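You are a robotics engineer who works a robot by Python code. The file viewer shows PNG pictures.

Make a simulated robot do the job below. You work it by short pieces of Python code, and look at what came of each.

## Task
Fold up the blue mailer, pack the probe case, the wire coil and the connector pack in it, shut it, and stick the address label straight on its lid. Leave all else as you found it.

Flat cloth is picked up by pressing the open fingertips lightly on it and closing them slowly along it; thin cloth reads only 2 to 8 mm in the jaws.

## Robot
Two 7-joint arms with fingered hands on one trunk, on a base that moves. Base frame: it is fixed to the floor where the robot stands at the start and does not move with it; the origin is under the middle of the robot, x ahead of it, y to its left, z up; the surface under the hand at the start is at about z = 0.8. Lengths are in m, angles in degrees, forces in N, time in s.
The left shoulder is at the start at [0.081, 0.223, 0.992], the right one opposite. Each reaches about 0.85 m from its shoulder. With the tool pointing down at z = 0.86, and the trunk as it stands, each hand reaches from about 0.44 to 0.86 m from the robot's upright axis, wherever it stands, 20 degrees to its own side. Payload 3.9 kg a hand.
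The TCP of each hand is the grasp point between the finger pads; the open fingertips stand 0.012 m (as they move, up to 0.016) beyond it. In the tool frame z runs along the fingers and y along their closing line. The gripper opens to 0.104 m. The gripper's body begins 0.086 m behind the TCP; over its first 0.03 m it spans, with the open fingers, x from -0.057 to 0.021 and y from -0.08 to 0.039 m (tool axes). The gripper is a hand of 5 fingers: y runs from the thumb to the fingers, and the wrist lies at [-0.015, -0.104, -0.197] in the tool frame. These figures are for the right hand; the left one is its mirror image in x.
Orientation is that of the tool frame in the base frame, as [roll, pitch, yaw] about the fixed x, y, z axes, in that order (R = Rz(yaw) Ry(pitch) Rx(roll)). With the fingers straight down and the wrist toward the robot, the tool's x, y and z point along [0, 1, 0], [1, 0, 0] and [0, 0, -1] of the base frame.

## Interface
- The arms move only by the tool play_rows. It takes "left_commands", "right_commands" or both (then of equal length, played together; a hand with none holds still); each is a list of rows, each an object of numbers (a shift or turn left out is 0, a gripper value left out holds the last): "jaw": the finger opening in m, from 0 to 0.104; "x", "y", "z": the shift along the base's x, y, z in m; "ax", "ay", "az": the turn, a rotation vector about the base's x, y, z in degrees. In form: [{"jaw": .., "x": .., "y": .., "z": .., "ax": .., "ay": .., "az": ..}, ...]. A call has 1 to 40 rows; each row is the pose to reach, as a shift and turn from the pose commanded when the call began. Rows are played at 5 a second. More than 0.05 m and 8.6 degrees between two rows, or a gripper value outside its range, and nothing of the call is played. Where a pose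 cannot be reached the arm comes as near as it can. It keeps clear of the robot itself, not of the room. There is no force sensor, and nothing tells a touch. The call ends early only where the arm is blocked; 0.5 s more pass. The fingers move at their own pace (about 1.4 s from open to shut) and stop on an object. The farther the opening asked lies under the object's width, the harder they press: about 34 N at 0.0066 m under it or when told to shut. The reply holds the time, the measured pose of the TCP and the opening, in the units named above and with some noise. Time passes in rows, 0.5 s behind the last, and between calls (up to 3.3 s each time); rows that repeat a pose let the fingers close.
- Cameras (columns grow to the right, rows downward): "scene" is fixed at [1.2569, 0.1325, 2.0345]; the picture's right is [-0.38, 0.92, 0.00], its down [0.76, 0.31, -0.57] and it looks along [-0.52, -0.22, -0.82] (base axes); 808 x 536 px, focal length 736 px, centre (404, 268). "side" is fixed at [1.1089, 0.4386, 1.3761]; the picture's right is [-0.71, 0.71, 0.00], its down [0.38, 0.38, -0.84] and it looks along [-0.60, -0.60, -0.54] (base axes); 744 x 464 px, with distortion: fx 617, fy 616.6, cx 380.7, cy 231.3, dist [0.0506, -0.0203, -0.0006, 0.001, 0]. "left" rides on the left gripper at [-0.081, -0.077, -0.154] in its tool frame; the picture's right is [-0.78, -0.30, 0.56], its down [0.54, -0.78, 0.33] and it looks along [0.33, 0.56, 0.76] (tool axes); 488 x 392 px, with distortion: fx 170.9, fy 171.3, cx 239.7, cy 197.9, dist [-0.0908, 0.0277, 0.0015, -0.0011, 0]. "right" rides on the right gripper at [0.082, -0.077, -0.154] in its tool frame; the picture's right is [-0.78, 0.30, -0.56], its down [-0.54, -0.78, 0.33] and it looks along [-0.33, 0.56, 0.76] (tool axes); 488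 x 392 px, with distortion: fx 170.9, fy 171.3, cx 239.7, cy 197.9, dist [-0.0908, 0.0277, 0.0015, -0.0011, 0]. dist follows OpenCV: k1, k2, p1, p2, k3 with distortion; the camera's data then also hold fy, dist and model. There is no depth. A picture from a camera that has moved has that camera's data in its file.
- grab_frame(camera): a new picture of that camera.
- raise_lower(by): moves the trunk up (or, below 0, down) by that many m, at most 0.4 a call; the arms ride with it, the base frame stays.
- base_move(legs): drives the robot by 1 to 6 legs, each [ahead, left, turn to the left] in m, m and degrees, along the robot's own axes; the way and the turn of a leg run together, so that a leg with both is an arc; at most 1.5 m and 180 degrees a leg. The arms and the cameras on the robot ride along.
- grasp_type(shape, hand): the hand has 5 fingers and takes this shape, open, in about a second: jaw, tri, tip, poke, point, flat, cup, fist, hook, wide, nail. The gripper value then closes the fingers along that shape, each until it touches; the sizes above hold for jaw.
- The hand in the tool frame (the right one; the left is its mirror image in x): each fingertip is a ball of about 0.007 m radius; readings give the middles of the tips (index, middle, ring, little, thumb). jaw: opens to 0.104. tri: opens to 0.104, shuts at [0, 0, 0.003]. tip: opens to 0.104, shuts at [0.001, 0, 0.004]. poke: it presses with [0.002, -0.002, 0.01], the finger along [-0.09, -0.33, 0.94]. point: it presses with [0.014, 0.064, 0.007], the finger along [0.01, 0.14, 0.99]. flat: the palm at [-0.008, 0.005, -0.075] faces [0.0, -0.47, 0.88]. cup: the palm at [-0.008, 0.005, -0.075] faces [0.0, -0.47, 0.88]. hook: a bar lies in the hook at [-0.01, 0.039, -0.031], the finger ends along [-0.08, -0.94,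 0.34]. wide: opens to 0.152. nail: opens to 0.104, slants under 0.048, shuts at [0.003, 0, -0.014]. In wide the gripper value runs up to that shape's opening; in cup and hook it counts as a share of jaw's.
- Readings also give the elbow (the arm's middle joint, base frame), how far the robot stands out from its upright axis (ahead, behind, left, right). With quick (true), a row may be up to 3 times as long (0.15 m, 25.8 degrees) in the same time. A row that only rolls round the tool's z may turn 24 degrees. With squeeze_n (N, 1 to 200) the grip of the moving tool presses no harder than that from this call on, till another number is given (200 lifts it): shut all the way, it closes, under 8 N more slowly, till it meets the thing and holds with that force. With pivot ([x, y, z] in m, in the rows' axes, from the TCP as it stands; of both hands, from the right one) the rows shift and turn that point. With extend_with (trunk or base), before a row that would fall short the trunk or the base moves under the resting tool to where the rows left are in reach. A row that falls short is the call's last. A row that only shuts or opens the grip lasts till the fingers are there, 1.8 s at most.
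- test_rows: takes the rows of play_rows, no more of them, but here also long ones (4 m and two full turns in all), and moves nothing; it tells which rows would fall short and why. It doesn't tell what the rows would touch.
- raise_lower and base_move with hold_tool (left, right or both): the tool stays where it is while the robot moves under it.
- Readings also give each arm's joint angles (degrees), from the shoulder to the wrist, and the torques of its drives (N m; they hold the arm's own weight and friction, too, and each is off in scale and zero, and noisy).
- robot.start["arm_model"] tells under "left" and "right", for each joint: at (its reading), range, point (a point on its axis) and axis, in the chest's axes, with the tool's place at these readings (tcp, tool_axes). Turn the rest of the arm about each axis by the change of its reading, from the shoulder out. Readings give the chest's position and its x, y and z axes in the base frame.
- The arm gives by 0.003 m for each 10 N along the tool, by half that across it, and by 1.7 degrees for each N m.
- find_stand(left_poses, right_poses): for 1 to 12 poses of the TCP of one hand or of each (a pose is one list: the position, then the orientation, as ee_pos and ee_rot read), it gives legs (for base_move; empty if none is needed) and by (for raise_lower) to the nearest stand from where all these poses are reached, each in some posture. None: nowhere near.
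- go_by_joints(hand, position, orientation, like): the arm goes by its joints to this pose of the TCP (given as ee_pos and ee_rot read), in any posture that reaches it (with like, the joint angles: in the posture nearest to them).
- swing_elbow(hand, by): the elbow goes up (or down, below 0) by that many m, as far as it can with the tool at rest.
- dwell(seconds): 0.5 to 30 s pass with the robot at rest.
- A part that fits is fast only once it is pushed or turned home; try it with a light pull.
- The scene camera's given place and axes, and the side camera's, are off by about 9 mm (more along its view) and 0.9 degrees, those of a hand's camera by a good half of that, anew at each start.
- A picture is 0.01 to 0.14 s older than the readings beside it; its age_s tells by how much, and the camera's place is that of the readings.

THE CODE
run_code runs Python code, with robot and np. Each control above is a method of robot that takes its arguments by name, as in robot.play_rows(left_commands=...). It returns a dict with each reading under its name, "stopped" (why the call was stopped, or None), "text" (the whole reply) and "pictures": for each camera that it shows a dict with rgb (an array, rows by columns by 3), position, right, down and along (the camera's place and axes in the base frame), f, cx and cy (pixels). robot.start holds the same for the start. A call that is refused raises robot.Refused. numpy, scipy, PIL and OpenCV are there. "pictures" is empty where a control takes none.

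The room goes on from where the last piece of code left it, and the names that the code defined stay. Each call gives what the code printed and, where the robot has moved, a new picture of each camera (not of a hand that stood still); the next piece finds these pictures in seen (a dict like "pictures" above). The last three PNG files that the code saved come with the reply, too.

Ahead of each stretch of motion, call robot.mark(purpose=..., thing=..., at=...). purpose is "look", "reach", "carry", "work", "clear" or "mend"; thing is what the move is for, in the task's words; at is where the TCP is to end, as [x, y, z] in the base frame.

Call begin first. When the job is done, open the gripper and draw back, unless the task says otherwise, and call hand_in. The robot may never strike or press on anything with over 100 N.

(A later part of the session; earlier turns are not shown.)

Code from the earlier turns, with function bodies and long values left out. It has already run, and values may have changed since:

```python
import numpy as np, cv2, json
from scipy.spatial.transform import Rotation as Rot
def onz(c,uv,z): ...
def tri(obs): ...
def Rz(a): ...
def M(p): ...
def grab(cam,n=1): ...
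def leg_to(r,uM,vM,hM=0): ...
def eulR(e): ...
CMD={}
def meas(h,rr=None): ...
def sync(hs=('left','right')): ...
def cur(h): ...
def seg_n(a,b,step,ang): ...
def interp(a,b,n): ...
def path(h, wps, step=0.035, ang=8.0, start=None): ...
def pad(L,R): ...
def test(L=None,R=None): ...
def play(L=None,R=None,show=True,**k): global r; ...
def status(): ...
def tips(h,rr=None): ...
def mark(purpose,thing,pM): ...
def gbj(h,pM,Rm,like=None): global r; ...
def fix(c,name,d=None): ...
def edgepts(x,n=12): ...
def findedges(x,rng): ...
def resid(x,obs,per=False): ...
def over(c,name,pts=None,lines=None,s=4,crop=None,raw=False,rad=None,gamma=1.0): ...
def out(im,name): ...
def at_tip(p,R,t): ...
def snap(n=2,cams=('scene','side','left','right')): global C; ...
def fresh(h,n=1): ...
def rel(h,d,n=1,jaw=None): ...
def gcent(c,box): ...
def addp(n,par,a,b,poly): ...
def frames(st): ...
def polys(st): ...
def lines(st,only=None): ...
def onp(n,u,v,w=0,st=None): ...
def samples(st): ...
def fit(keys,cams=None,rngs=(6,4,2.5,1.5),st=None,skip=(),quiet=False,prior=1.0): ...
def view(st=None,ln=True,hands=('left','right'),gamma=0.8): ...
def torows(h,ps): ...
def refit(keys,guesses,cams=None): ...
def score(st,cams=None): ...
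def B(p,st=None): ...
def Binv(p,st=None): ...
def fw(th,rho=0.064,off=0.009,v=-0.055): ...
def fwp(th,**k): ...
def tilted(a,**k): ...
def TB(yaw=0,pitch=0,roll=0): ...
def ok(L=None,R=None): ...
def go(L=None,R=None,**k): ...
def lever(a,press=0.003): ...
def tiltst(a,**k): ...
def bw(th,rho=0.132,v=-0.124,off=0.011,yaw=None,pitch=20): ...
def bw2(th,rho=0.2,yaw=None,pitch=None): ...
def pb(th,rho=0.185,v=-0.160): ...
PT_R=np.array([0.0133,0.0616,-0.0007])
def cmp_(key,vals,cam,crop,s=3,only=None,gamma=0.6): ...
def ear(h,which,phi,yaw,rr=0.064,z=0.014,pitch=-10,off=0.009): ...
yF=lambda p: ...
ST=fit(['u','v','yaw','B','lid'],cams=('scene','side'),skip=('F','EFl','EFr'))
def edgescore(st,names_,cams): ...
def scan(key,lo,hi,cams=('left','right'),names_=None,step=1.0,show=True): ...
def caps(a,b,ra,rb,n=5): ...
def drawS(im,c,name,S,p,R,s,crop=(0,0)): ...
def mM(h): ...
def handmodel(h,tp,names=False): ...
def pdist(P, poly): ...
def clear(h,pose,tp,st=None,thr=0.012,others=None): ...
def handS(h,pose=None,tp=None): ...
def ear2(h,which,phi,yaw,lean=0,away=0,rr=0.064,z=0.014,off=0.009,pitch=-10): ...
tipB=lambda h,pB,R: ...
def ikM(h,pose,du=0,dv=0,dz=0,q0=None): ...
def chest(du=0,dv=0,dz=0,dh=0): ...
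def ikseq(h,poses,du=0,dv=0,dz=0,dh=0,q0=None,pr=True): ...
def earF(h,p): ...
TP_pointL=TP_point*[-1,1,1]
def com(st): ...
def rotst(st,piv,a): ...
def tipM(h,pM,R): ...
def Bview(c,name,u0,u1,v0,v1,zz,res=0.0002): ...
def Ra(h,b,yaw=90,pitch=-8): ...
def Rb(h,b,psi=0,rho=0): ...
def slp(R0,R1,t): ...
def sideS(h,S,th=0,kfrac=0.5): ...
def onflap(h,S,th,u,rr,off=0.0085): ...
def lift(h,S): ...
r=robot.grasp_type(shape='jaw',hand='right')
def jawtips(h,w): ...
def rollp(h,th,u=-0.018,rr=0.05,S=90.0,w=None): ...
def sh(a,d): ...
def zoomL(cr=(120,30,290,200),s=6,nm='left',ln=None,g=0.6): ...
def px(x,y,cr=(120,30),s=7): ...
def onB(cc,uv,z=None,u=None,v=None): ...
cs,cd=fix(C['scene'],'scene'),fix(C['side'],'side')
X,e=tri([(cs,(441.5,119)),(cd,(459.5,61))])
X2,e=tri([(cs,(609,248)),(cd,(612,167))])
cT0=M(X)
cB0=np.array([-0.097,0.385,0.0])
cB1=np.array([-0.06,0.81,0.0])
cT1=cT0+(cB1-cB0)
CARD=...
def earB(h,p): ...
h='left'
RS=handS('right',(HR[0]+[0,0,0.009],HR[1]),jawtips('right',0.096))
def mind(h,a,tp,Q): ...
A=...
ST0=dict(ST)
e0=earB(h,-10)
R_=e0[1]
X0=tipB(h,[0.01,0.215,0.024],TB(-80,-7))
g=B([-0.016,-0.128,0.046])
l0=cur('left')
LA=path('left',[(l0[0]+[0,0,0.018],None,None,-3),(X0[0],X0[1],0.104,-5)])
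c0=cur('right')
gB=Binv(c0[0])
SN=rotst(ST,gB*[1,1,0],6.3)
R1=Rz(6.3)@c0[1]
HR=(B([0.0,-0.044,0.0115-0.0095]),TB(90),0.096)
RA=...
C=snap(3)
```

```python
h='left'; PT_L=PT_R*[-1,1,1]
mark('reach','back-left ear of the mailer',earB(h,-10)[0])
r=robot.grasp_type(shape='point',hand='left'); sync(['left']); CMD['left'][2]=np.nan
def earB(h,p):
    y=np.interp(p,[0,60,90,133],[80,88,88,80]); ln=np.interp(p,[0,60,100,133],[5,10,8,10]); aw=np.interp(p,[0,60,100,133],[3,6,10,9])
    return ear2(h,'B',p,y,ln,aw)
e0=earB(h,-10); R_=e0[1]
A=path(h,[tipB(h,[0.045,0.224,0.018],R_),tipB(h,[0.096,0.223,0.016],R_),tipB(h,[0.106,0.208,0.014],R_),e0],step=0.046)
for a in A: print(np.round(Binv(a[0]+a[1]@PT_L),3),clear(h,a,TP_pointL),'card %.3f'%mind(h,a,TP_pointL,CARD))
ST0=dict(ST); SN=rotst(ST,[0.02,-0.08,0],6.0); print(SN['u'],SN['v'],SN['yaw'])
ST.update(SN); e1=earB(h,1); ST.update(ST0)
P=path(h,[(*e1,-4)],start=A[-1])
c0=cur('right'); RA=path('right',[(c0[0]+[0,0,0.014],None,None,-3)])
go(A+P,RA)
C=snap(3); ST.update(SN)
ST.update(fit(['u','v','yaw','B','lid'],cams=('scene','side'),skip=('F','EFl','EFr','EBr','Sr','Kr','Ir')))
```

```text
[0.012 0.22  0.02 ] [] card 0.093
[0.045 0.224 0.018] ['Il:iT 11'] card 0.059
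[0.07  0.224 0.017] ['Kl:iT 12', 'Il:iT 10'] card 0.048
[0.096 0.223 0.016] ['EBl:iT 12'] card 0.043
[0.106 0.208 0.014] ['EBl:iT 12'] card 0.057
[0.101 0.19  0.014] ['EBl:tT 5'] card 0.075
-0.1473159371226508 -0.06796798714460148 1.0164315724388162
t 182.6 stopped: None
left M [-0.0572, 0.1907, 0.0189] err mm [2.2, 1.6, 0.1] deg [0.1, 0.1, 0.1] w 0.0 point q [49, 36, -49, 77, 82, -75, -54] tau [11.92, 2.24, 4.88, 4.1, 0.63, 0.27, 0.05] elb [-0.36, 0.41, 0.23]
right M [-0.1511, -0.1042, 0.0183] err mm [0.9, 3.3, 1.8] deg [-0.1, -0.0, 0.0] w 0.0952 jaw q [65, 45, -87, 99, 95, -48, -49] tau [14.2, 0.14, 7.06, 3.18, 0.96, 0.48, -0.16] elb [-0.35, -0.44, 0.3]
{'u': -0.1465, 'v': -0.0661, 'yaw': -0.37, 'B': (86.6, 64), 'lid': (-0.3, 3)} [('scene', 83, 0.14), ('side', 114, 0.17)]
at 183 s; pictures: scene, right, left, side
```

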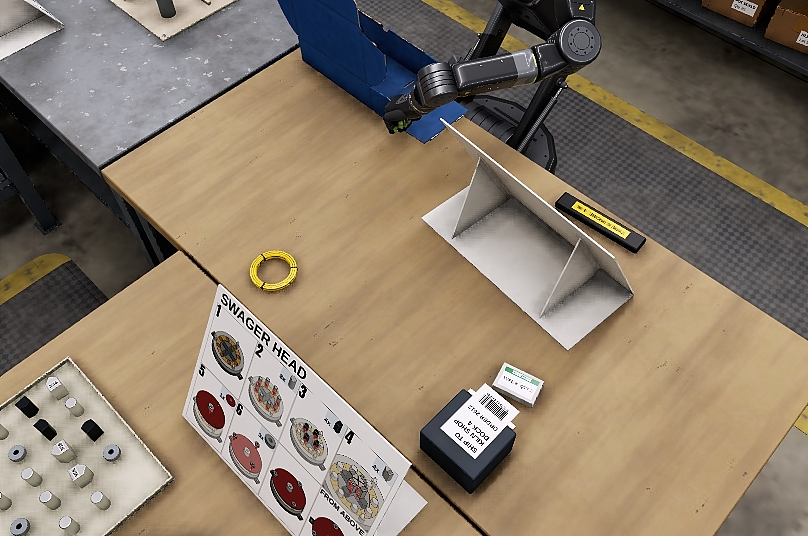

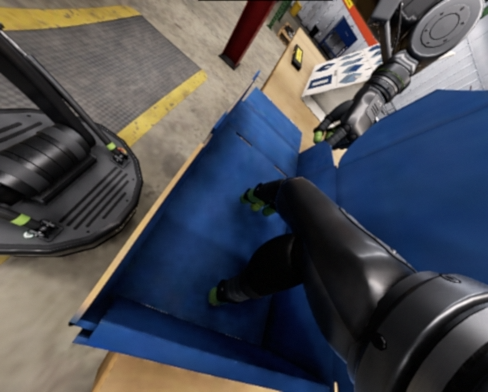

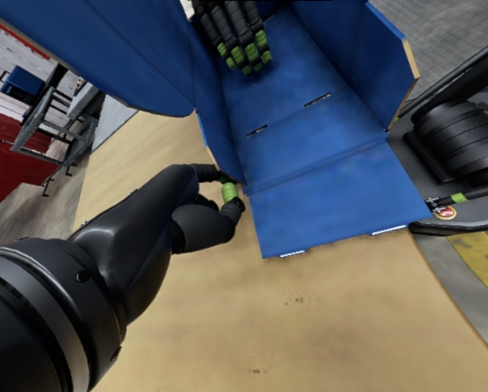

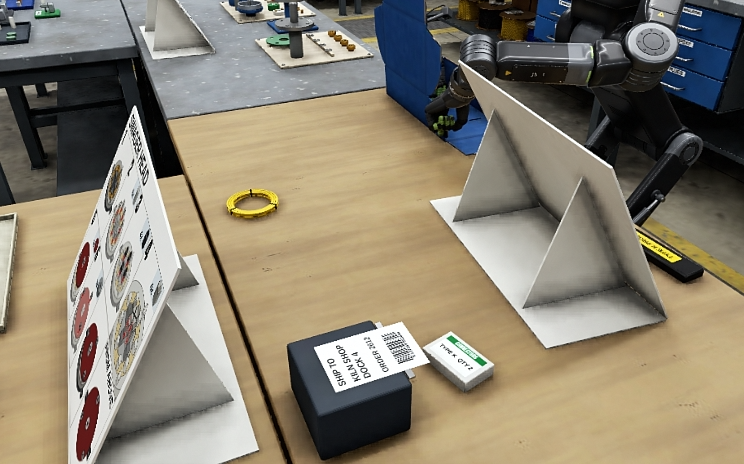

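```python
c0=cur('left'); ST.update(rotst(ST,[0.02,-0.09,0],1.5)); print(ST['u'],ST['v'],ST['yaw'])
p1=(c0[0]+[-0.0075,0,0],c0[1],np.nan)
LA=path(h,[(*p1,-2),(*p1,-2)])
HR=(B([-0.001,-0.045,0.0005]),TB(90),0.096)
RA=path('right',[(HR[0]+[0,-0.002,0.015],HR[1],None,-2),(HR[0]+[0,-0.002,0],HR[1],None,-2)])
Bp=path(h,[earB(h,p) for p in(12,26,40,54,68,82,96,109,121,130,135,135,121,104,86,66)],start=LA[-1])
RS=handS('right',(HR[0]+[0,0,0.009],HR[1]))
for p in(90,105,120,135): a=earB(h,p); print(p,clear(h,a,TP_pointL,{**ST,'EBl':p},others={'R':RS}))
mark('work','back-left ear of the mailer',Bp[-1][0])
go(LA+Bp,RA)
C=snap(3); ST['EBl']=88
ST.update(fit(['u','v','yaw','B','lid'],cams=('scene','side'),skip=('F','EFl','EFr','EBr','Sr','Kr','Ir','EBl'))); scan('EBl',60,120,cams=('left','right','scene')); view()
```

```text
-0.14889808803417165 -0.06663106389605122 1.1317061748372428
90 ['base:iT 8', 'EBl:iT -1', 'Sl:iT 7']
105 ['base:iT 7', 'EBl:iT -1', 'Sl:iT 10']
120 ['base:iT 7', 'EBl:iT -1']
135 ['base:iT 7', 'EBl:iT -1']
t 187.7 stopped: None
left M [-0.1154, 0.1598, 0.0151] err mm [0.6, 0.9, 0.2] deg [-0.2, 0.4, 0.0] w 0.096 point q [38, 43, -48, 96, 80, -64, -56] tau [10.14, 3.36, 5.35, 3.53, 0.47, 0.41, 0.1] elb [-0.41, 0.44, 0.21]
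right M [-0.1419, -0.1116, 0.0102] err mm [7.1, 2.0, 9.2] deg [1.3, -0.3, -0.4] w 0.0901 jaw q [63, 45, -85, 96, 98, -48, -54] tau [8.48, 2.1, 1.02, 0.32, -0.95, -0.45, -0.12] elb [-0.35, -0.44, 0.29]
{'u': -0.1461, 'v': -0.0677, 'yaw': 1.63, 'B': (88.6, 77), 'lid': (-0.6, 3)} [('scene', 112, 0.13), ('side', 128, 0.19)]
EBl 87.0 score 67.2 median 45.3
at 188 s; pictures: scene, right, left, side, a.png, b.png, c.png
```

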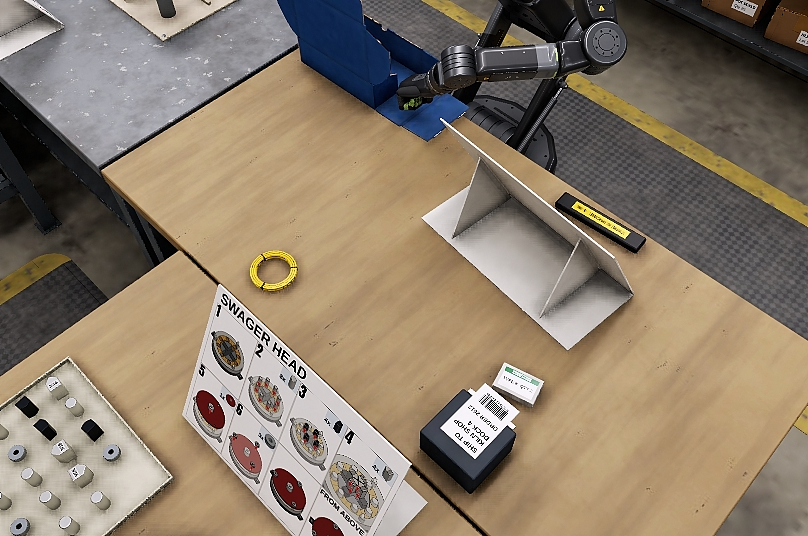

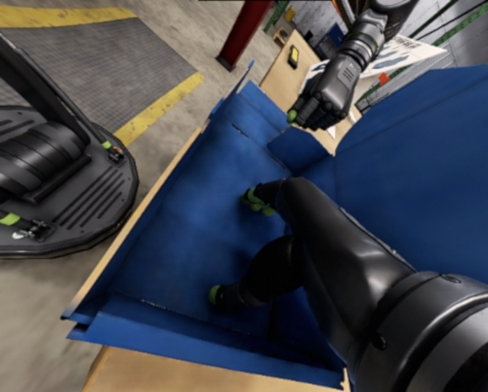

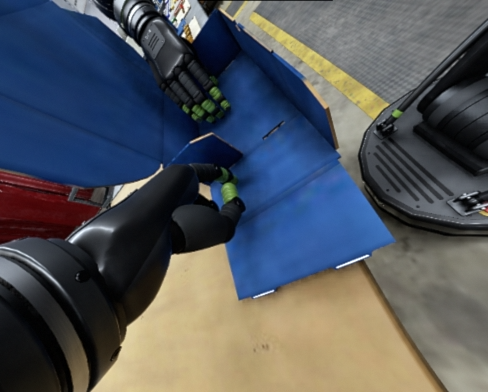

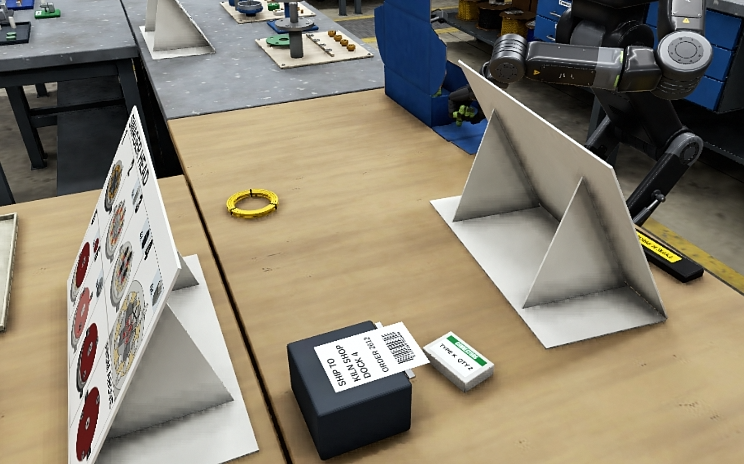

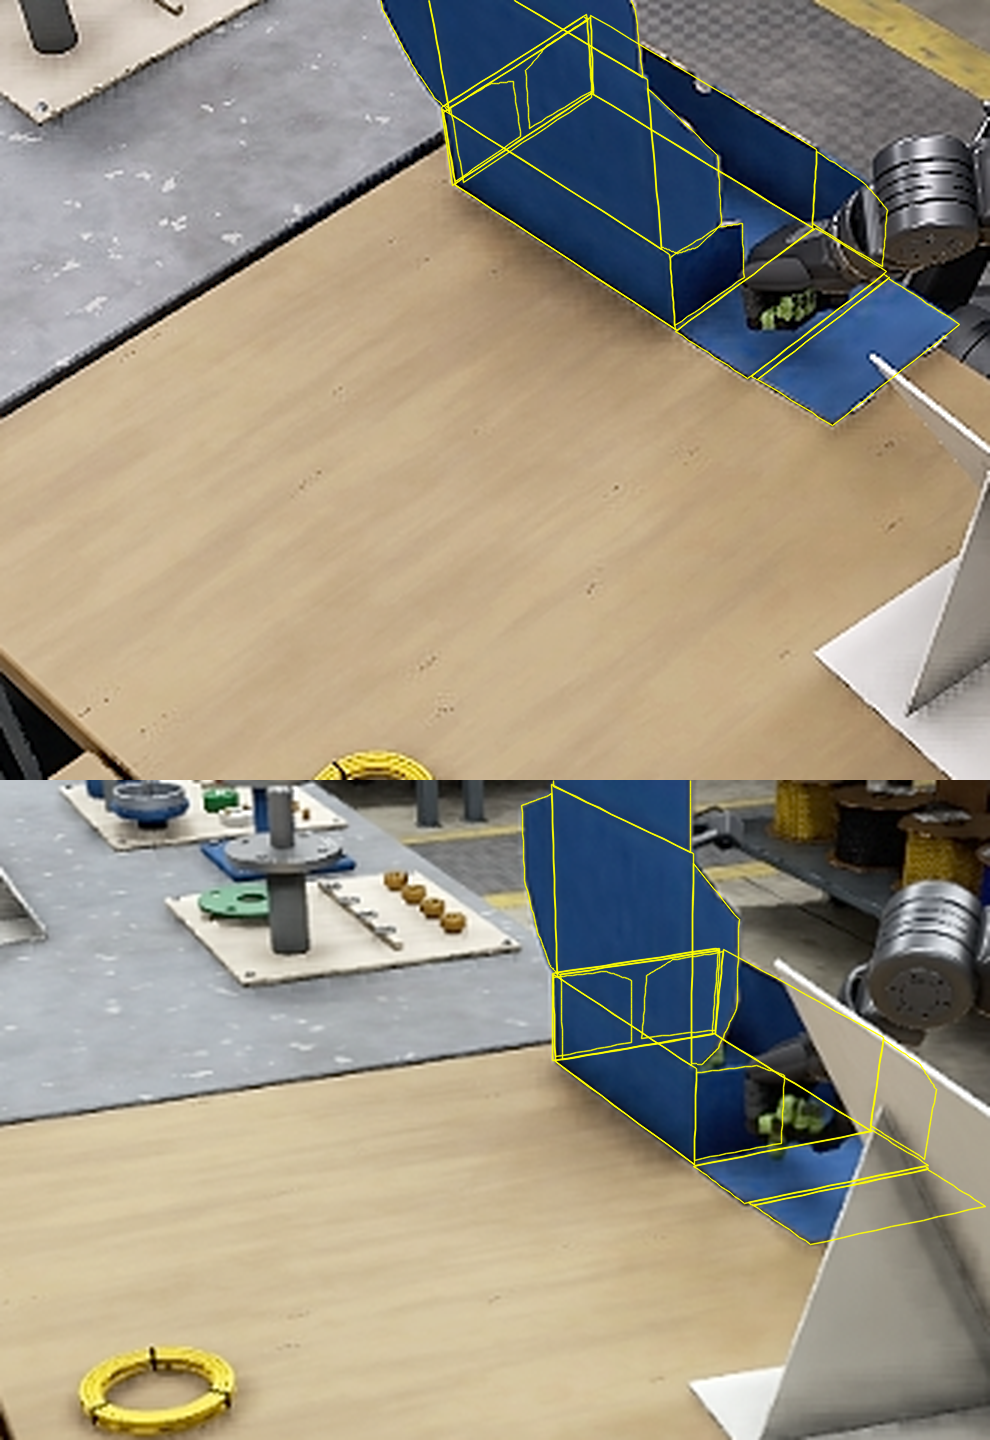

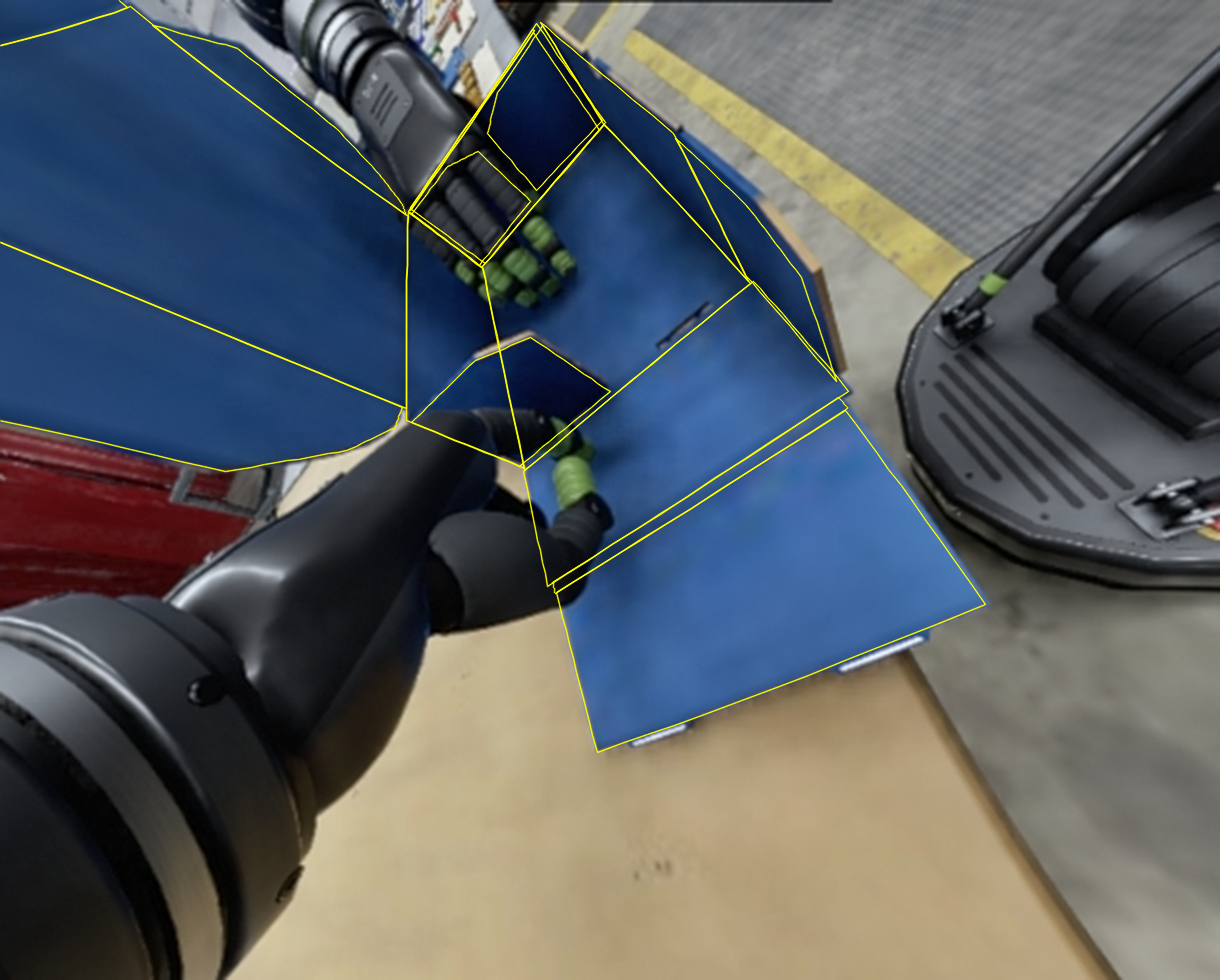

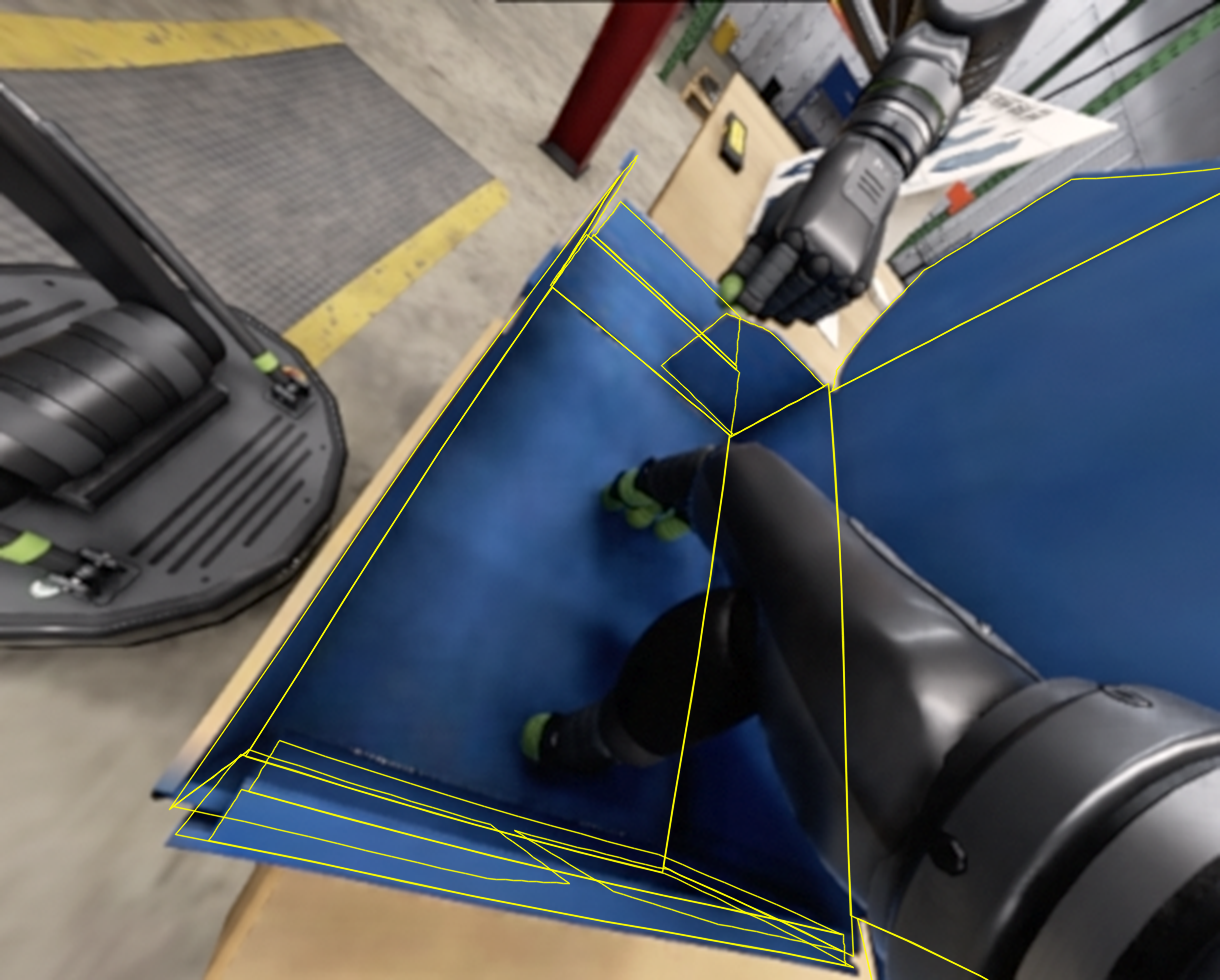

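```python
def earF(h,p):
    y=np.interp(p,[0,135],[48,100]); aw=np.interp(p,[0,60,133],[6,6,4]); z=np.interp(p,[0,45,85],[0.034,0.034,0.014])
    return ear2(h,'F',p,y,0,aw,z=z)
e0=earF(h,-14); R_=e0[1]
A=path(h,[tipB(h,[-0.02,0.2,0.024],TB(-72,-7)),tipB(h,[-0.07,0.224,0.03],R_),tipB(h,[-0.104,0.223,0.033],R_),tipB(h,[-0.112,0.206,0.034],R_),e0],step=0.046)
for a in A: print(np.round(Binv(a[0]+a[1]@PT_L),3),clear(h,a,TP_pointL))
RS=handS('right')
for p in(0,30,60,90,105,120,135): a=earF(h,p); print(p,clear(h,a,TP_pointL,{**ST,'EFl':p},others={'R':RS}))
Fp=path(h,[earF(h,p) for p in(0,14,28,42,56,70,84,98,111,122,131,136,136,121,104,86,66)],start=A[-1])
ikseq(h,A+Fp); print(len(A),len(Fp),ok(A+Fp))
```

```text
[0.01  0.175 0.018] ['Sl:iT 11']
[-0.005  0.187  0.021] []
[-0.02   0.2    0.024] []
[-0.032  0.205  0.025] []
[-0.045  0.211  0.027] []
[-0.057  0.217  0.028] []
[-0.07   0.224  0.03 ] []
[-0.104  0.223  0.033] []
[-0.112  0.206  0.034] []
[-0.106  0.188  0.034] ['EFl:i2 11']
0 ['EFl:i2 -4']
30 ['EFl:i2 -4']
60 ['EFl:iT -2']
90 ['base:iT 8', 'EFl:iT -1', 'Sl:iT 7']
105 ['base:iT 7', 'EFl:iT -1', 'EBl:i1 10', 'Sl:iT 10']
120 ['base:iT 7', 'EFl:iT -1', 'EBl:r1 -5']
135 ['base:iT 7', 'EFl:iT -1', 'EBl:r2 -9']
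left max err 0 mm 0.0 deg qmin [8, 30, -56, 95, 30, -79, -49] qmax [45, 66, -41, 143, 76, -62, 19]
10 17 True
at 188 s; pictures: scene, side
```

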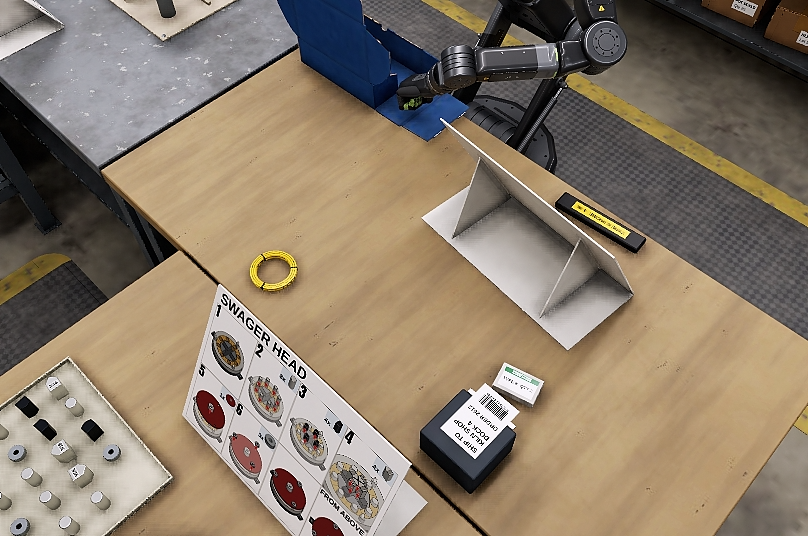

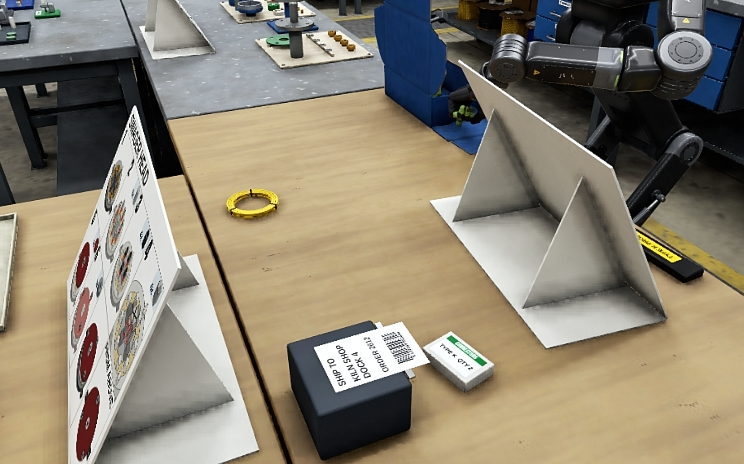

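```python
for y in(45,55,65,80):
  for ln,aw in((0,4),(0,14),(10,14),(-10,14),(10,22)):
    print(y,ln,aw,[clear(h,ear2(h,'F',p,y,ln,aw),TP_pointL,{**ST,'EFl':p},thr=0.006,others={'R':RS}) for p in(115,136)])
```

```text
45 0 4 [['EFl:iT -1'], ['EFl:tT -2']]
45 0 14 [['EFl:iT -1'], ['EFl:iT -1']]
45 10 14 [['EFl:iT -1'], ['EFl:iT -1', 'EBl:r1 5']]
45 -10 14 [['EFl:iT -1'], ['EFl:iT -1']]
45 10 22 [['EFl:iT -1', 'EBl:i1 2'], ['EFl:iT -1', 'EBl:r1 0']]
55 0 4 [['EFl:iT -1'], ['EFl:iT -1']]
55 0 14 [['EFl:iT -1'], ['EFl:iT -1', 'EBl:r1 5']]
55 10 14 [['EFl:iT -1', 'EBl:i1 5'], ['EFl:iT -1', 'EBl:r1 -1']]
55 -10 14 [['EFl:iT -1'], ['EFl:iT -1']]
55 10 22 [['EFl:iT -1', 'EBl:i1 1'], ['EFl:iT -1', 'EBl:r1 -5']]
65 0 4 [['EFl:iT -1'], ['EFl:iT -1', 'EBl:r1 5']]
65 0 14 [['EFl:iT -1'], ['EFl:iT -1', 'EBl:r1 -1']]
65 10 14 [['EFl:iT -1', 'EBl:i1 4'], ['EFl:iT -1', 'EBl:r1 -6']]
65 -10 14 [['EFl:iT -1'], ['EFl:iT -1']]
65 10 22 [['EFl:iT -1', 'EBl:i1 -1'], ['EFl:iT -1', 'EBl:r1 -10']]
80 0 4 [['EFl:iT -1', 'EBl:m1 5'], ['EFl:iT -1', 'EBl:r1 -6']]
80 0 14 [['EFl:iT -1'], ['EFl:iT -1', 'EBl:r1 -8']]
80 10 14 [['EFl:iT -1', 'EBl:m1 1'], ['EFl:iT -1', 'EBl:l1 -11']]
80 -10 14 [['EFl:iT -1'], ['EFl:iT -1', 'EBl:r1 -2']]
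80 10 22 [['EFl:iT -1', 'EBl:i1 -4'], ['EFl:iT -1', 'EBl:palm -15']]
at 188 s; pictures: none, as the robot has not moved
```

```python
def earF(h,p):
    y=np.interp(p,[0,135],[54,58]); aw=np.interp(p,[0,60,133],[8,6,7]); z=np.interp(p,[0,45,85],[0.034,0.034,0.014]); ln=np.interp(p,[70,130],[0,-4])
    return ear2(h,'F',p,y,ln,aw,z=z)
e0=earF(h,-14); R_=e0[1]
A=path(h,[tipB(h,[-0.02,0.2,0.024],TB(-73,-7)),tipB(h,[-0.07,0.224,0.03],R_),tipB(h,[-0.104,0.223,0.033],R_),tipB(h,[-0.112,0.206,0.034],R_),e0],step=0.046)
for p in(0,30,60,90,105,120,136): a=earF(h,p); print(p,clear(h,a,TP_pointL,{**ST,'EFl':p},thr=0.007,others={'R':RS}))
Fp=path(h,[earF(h,p) for p in(0,14,28,42,56,70,84,98,111,122,131,136,136,121,104,86,66)],start=A[-1])
mark('work','front-left ear of the mailer',Fp[-1][0])
go(A+Fp)
C=snap(3); ST['EFl']=88
ST.update(fit(['u','v','yaw','B','lid'],cams=('scene','side'),skip=('F','EFl','EFr','EBr','Sr','Kr','Ir','EBl'))); scan('F',78,95,cams=('left','scene','right')); scan('EFl',60,120,cams=('left','right','scene')); scan('EBl',60,120,cams=('left','right','scene')); view()
```

```text
0 ['EFl:i2 -3']
30 ['EFl:i2 -3']
60 ['EFl:iT -2']
90 ['EFl:iT -1', 'Sl:iT 7']
105 ['base:iT 7', 'EFl:iT -1']
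120 ['base:iT 7', 'EFl:iT -1']
136 ['base:iT 7', 'EFl:iT -1']
t 193.4 stopped: None
left M [-0.2026, 0.1548, 0.0295] err mm [-0.2, 2.8, 2.1] deg [-0.2, 0.3, -0.0] w 0.096 point q [26, 51, -47, 122, 53, -62, -1] tau [7.15, 4.0, 4.43, 3.74, 0.04, 0.55, 0.06] elb [-0.46, 0.47, 0.22]
right M [-0.1429, -0.1103, 0.0107] err mm [6.1, 3.4, 9.7] deg [1.1, -0.3, -0.6] w 0.0901 jaw q [63, 45, -85, 96, 97, -48, -53] tau [8.58, 3.28, 0.85, -0.53, -1.49, -0.73, -0.26] elb [-0.36, -0.44, 0.29]
{'u': -0.1461, 'v': -0.0678, 'yaw': 1.67, 'B': (88.8, 76), 'lid': (-0.9, 3)} [('scene', 111, 0.14), ('side', 128, 0.2)]
F 88.0 score 120.6 median 94.1
EFl 83.0 score 70.8 median 47.9
EBl 85.0 score 69.6 median 46.3
at 195 s; pictures: scene, left, side, a.png, b.png, c.png
```

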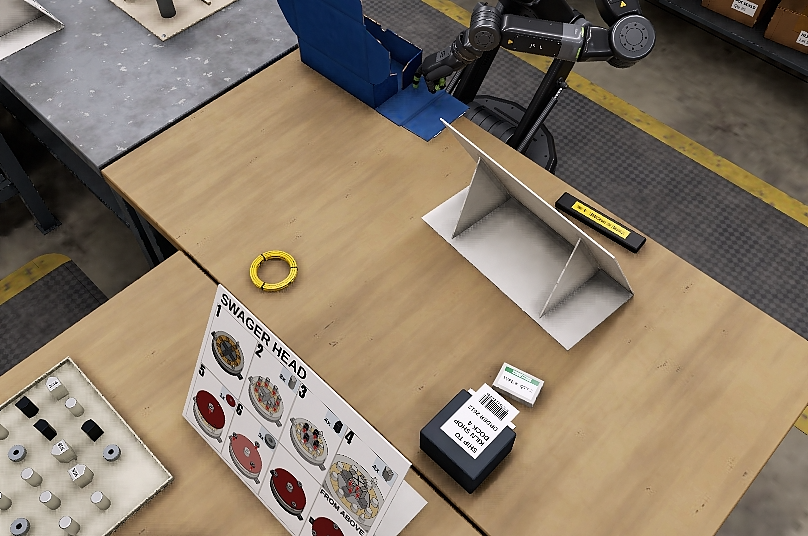

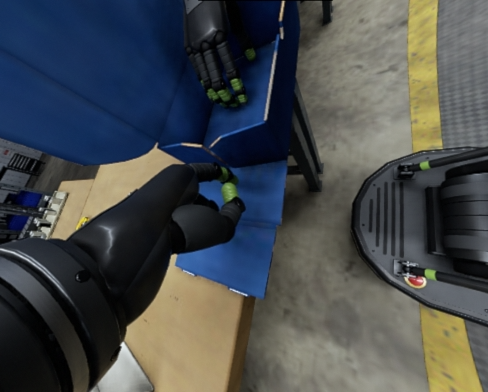

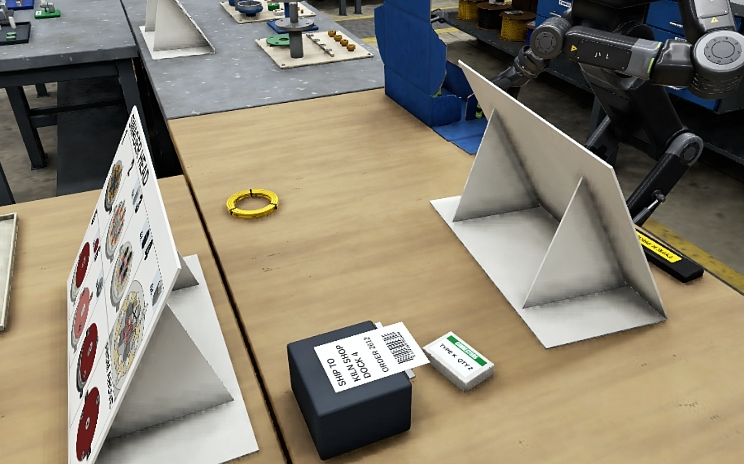

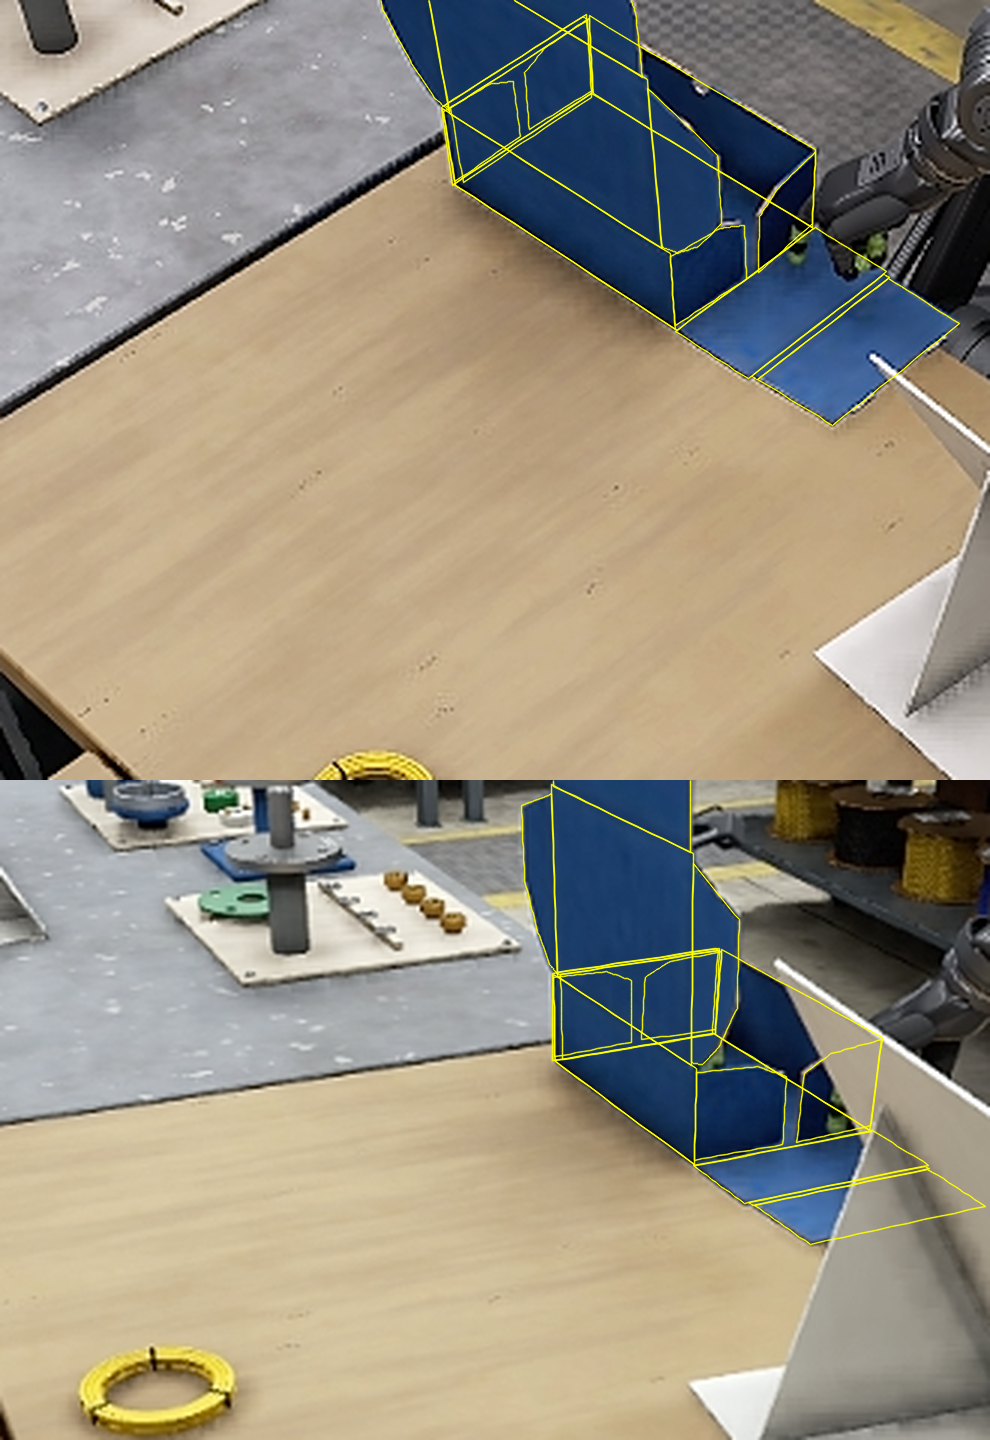

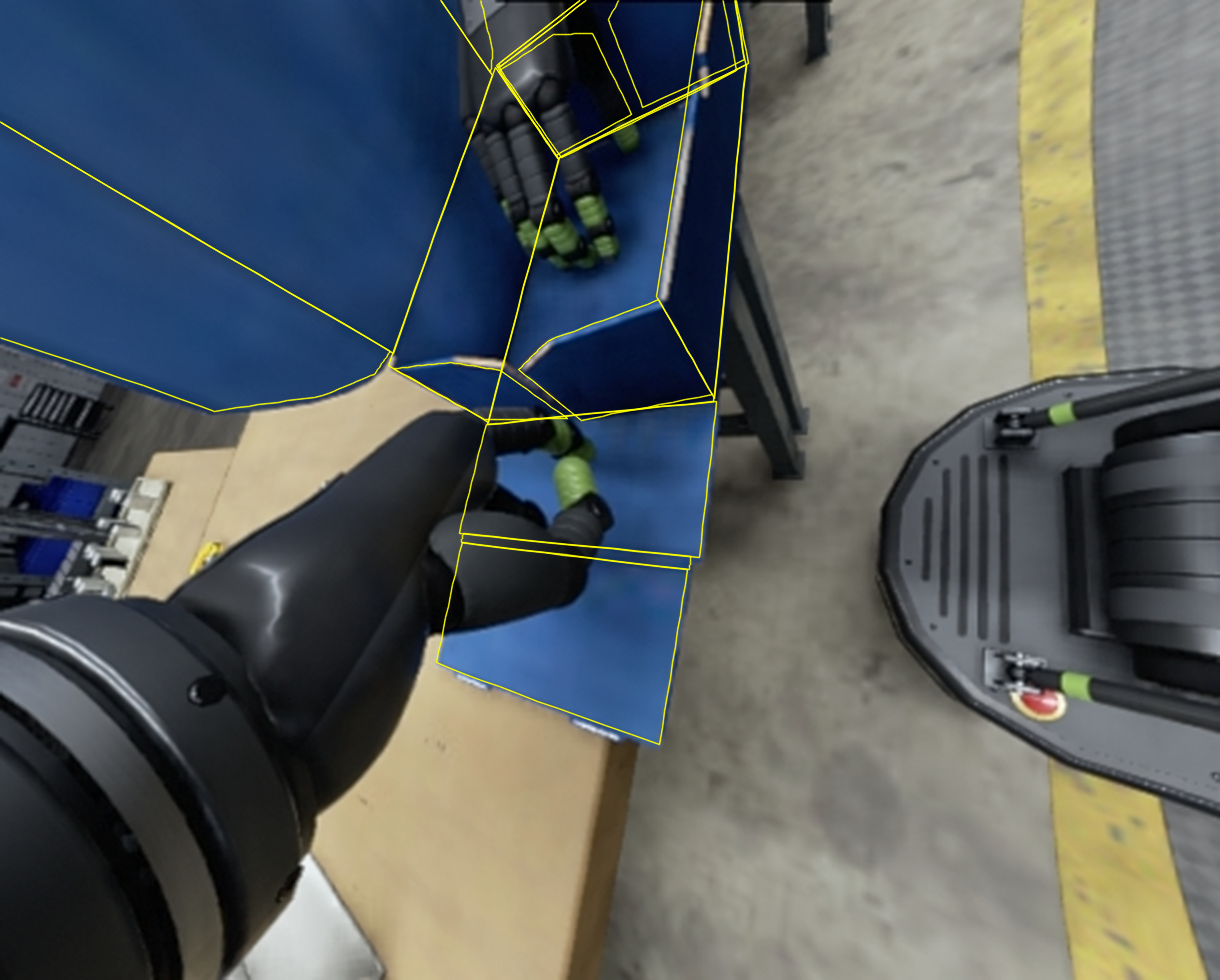

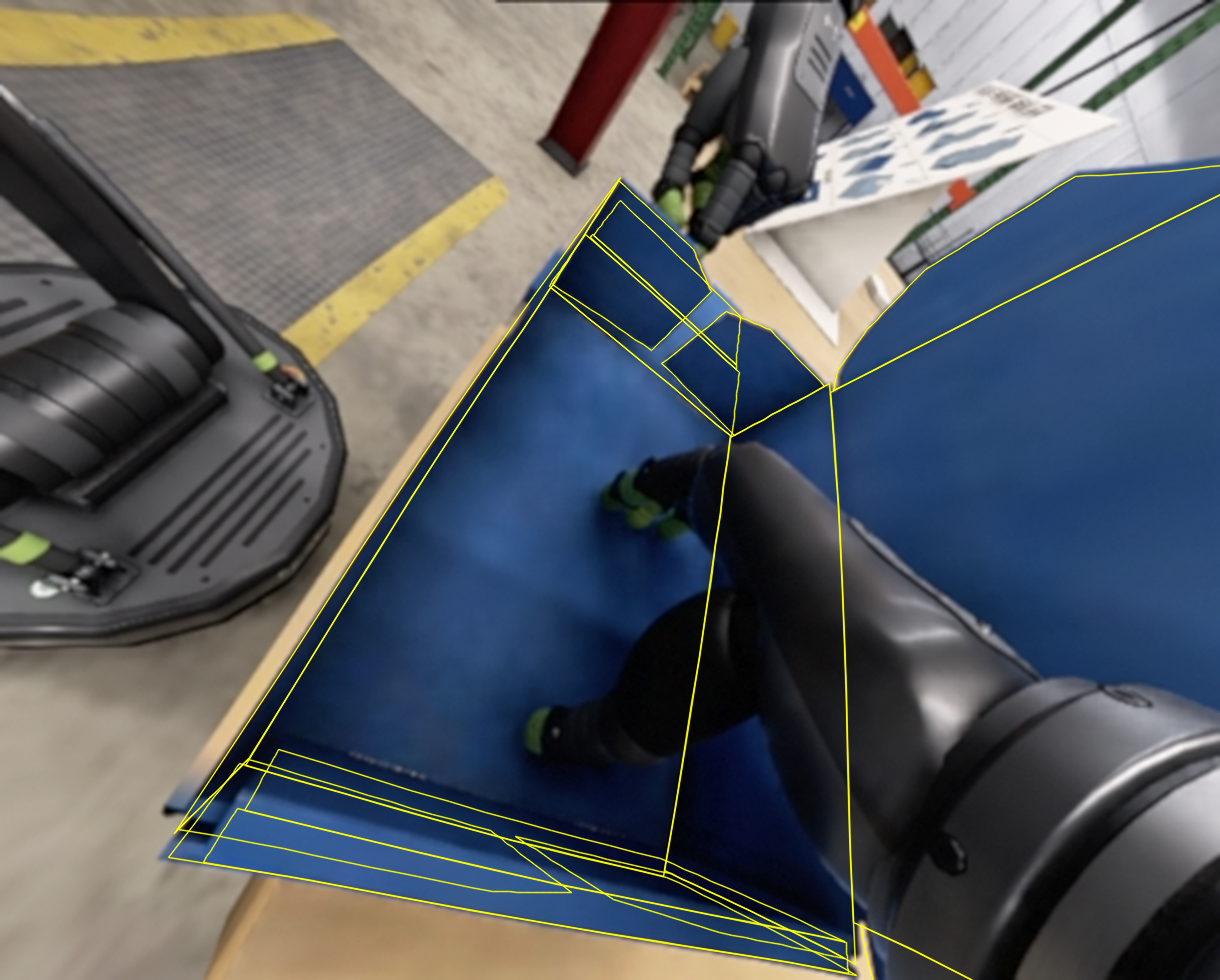

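```python
def lift(h,S):
    s=-1 if h=='right' else 1
    R=slp(Rb(h,80,0,-25),TB(-s*90,15),np.interp(S,[0,20,40,55,66,75,82,88],[0,0.0,0.14,0.3,0.48,0.68,0.86,1]))
    u=np.interp(S,[0,14,50,88],[-0.064,-0.064,-0.056,-0.028]); rr=np.interp(S,[0,30,88],[0.04,0.04,0.052])
    return tipM(h,onflap(h,S,0,u,rr),R)
R0_=Rb(h,80,0,-25); Rc=cur(h)[1]; print(np.degrees(Rot.from_matrix(R0_@Rc.T).magnitude()))
N3=path(h,[tipB(h,[-0.04,0.21,0.04],slp(Rc,R0_,0.35)),tipB(h,[-0.075,0.245,0.04],slp(Rc,R0_,0.7)),tipB(h,[-0.099,0.255,0.012],slp(Rc,R0_,0.92)),tipB(h,[-0.097,0.255,-0.017],R0_),(*tipB(h,[-0.064,0.255,-0.018],R0_),-2)],step=0.045,ang=8.4)
for a in N3: print(np.round(Binv(a[0]+a[1]@PT_L),3),clear(h,a,TP_pointL))
Ss=[0,6,14,22,31,40,47,54,60,65,69,73,77,80,83,86,88]
LF=path(h,[lift(h,S) for S in Ss],start=N3[-1],ang=8.4)
print(np.round(N3[-1][0]+N3[-1][1]@PT_L,4),min(mind(h,a,TP_pointL,CARD) for a in N3+LF))
print(len(N3),len(LF)); o=ikseq(h,N3+LF); print(o[::2].round()); print(ok(N3+LF))
```

```text
97.06753054329766
[-0.029  0.172  0.027] []
[-0.032  0.181  0.031] []
[-0.035  0.19   0.034] []
[-0.038  0.2    0.037] []
[-0.04  0.21  0.04] []
[-0.048  0.217  0.04 ] []
[-0.055  0.223  0.04 ] []
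[-0.062  0.23   0.04 ] []
[-0.069  0.238  0.04 ] []
[-0.075  0.245  0.04 ] []
[-0.083  0.248  0.031] []
[-0.091  0.251  0.021] []
[-0.099  0.255  0.012] []
[-0.097  0.255 -0.017] []
[-0.081  0.255 -0.018] ['Il:iT 8']
[-0.064  0.255 -0.018] ['Il:i2 4']
[-0.2175  0.1852 -0.0175] 0.16731736762890162
16 18
left max err 0 mm 0.0 deg qmin [-13, 53, -57, 108, -75, -62, -55] qmax [47, 77, -48, 144, 106, -34, 5]
[[ 26.  53. -48. 125.  48. -62.  -3.   0.   0.]
 [ 24.  57. -49. 131.  39. -60.  -7.   0.   0.]
 [ 20.  62. -50. 135.  28. -56. -11.   0.   0.]
 [ 14.  66. -51. 140.  11. -52. -12.   0.   0.]
 [  5.  70. -52. 142.  -8. -47. -11.   0.   0.]
 [ -5.  72. -52. 140. -33. -42.  -7.   0.   0.]
 [-12.  71. -54. 134. -60. -40.  -0.   0.   0.]
 [-10.  66. -55. 125. -72. -36.   4.   0.   0.]
 [ -8.  67. -54. 125. -68. -34.   1.   0.   0.]
 [ -7.  70. -54. 131. -61. -36.  -3.   0.   0.]
 [  1.  75. -55. 139. -40. -36. -12.   0.   0.]
 [ 15.  77. -56. 144.  -5. -36. -24.   0.   0.]
 [ 32.  75. -57. 141.  32. -39. -36.   0.   0.]
 [ 41.  70. -57. 135.  61. -42. -45.   0.   0.]
 [ 45.  66. -56. 127.  78. -46. -50.   0.   0.]
 [ 46.  62. -56. 120.  91. -51. -53.   0.   0.]
 [ 47.  57. -55. 111. 103. -56. -55.   0.   0.]]
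True
at 197 s; pictures: scene, side
```

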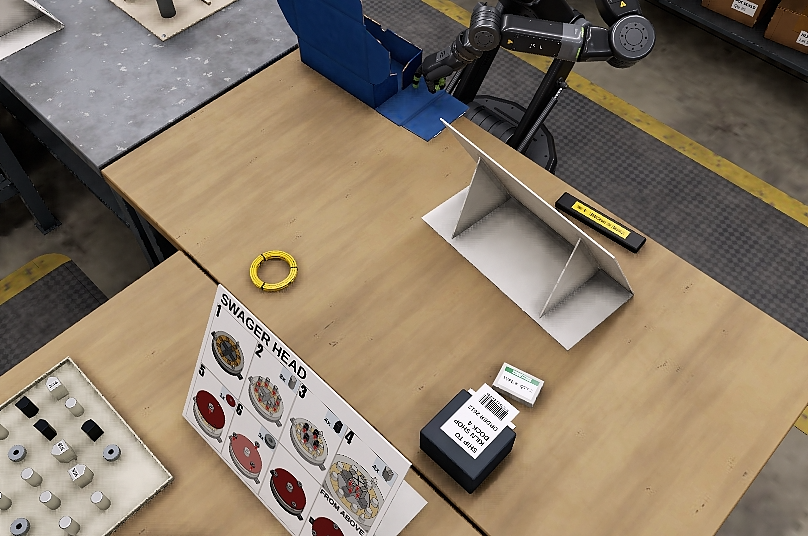

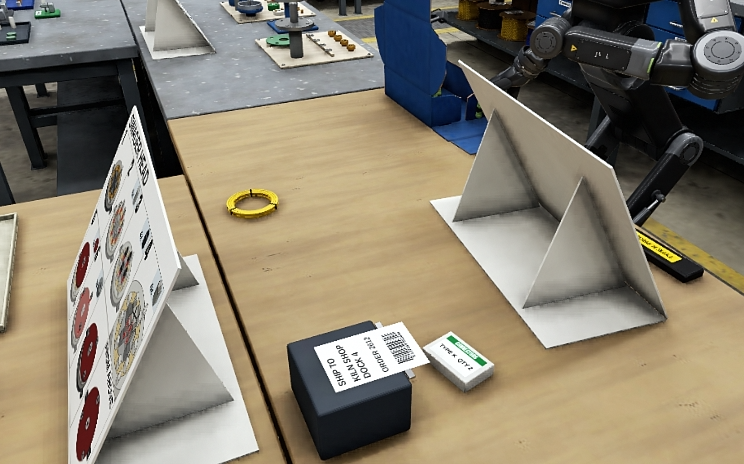

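```python
mark('work','left side wall of the mailer',LF[-1][0])
play(N3+LF)
C=snap(3); ST.update(sideS(h,86,3)); ST.update(EFl=90,EBl=90)
ST.update(fit(['u','v','yaw','B','lid'],cams=('scene','side'),skip=('F','EFl','EFr','EBr','Sr','Kr','Ir','EBl','Sl','Kl','Il'))); scan('F',78,95,cams=('left','scene','right')); view()
```

```text
t 204.1 stopped: None
left M [-0.165, 0.1358, 0.1192] err mm [1.7, 1.1, 1.2] deg [-0.2, 0.1, -0.2] w 0.096 point q [50, 57, -59, 108, 109, -55, -56] tau [8.8, 4.18, 6.3, 2.6, 0.7, 0.67, 0.12] elb [-0.41, 0.49, 0.29]
right M [-0.1431, -0.1123, 0.0106] err mm [5.9, 1.4, 9.6] deg [0.9, -0.2, -0.6] w 0.0879 jaw q [63, 45, -85, 96, 97, -48, -53] tau [7.47, 2.87, 0.96, -0.45, -1.18, -0.48, -0.24] elb [-0.35, -0.44, 0.29]
Traceback (most recent call last):
  File "code104", line 4, in <module>
    ST.update(fit(['u','v','yaw','B','lid'],cams=('scene','side'),skip=('F','EFl','EFr','EBr','Sr','Kr','Ir','EBl','Sl','Kl','Il'))); scan('F',78,95,cams=('left','scene','right')); view()
              ~~~^^^^^^^^^^^^^^^^^^^^^^^^^^^^^^^^^^^^^^^^^^^^^^^^^^^^^^^^^^^^^^^^^^^^^^^^^^^^^^^^^^^^^^^^^^^^^^^^^^^^^^^^^^^^^^^^^^
  File "code24", line 43, in fit
    st=dict(st or ST); cams=cams or list(C); CC={k:fix(C[k],k) for k in cams}
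                                                   ~~~^^^^^^^^
  File "code16", line 7, in fix
    R=Rc(c); c2=dict(c); c2['position']=c['position']+R.T@d[:3]
TypeError: 'numpy.ndarray' object is not callable
at 205 s; pictures: scene, left, side
```

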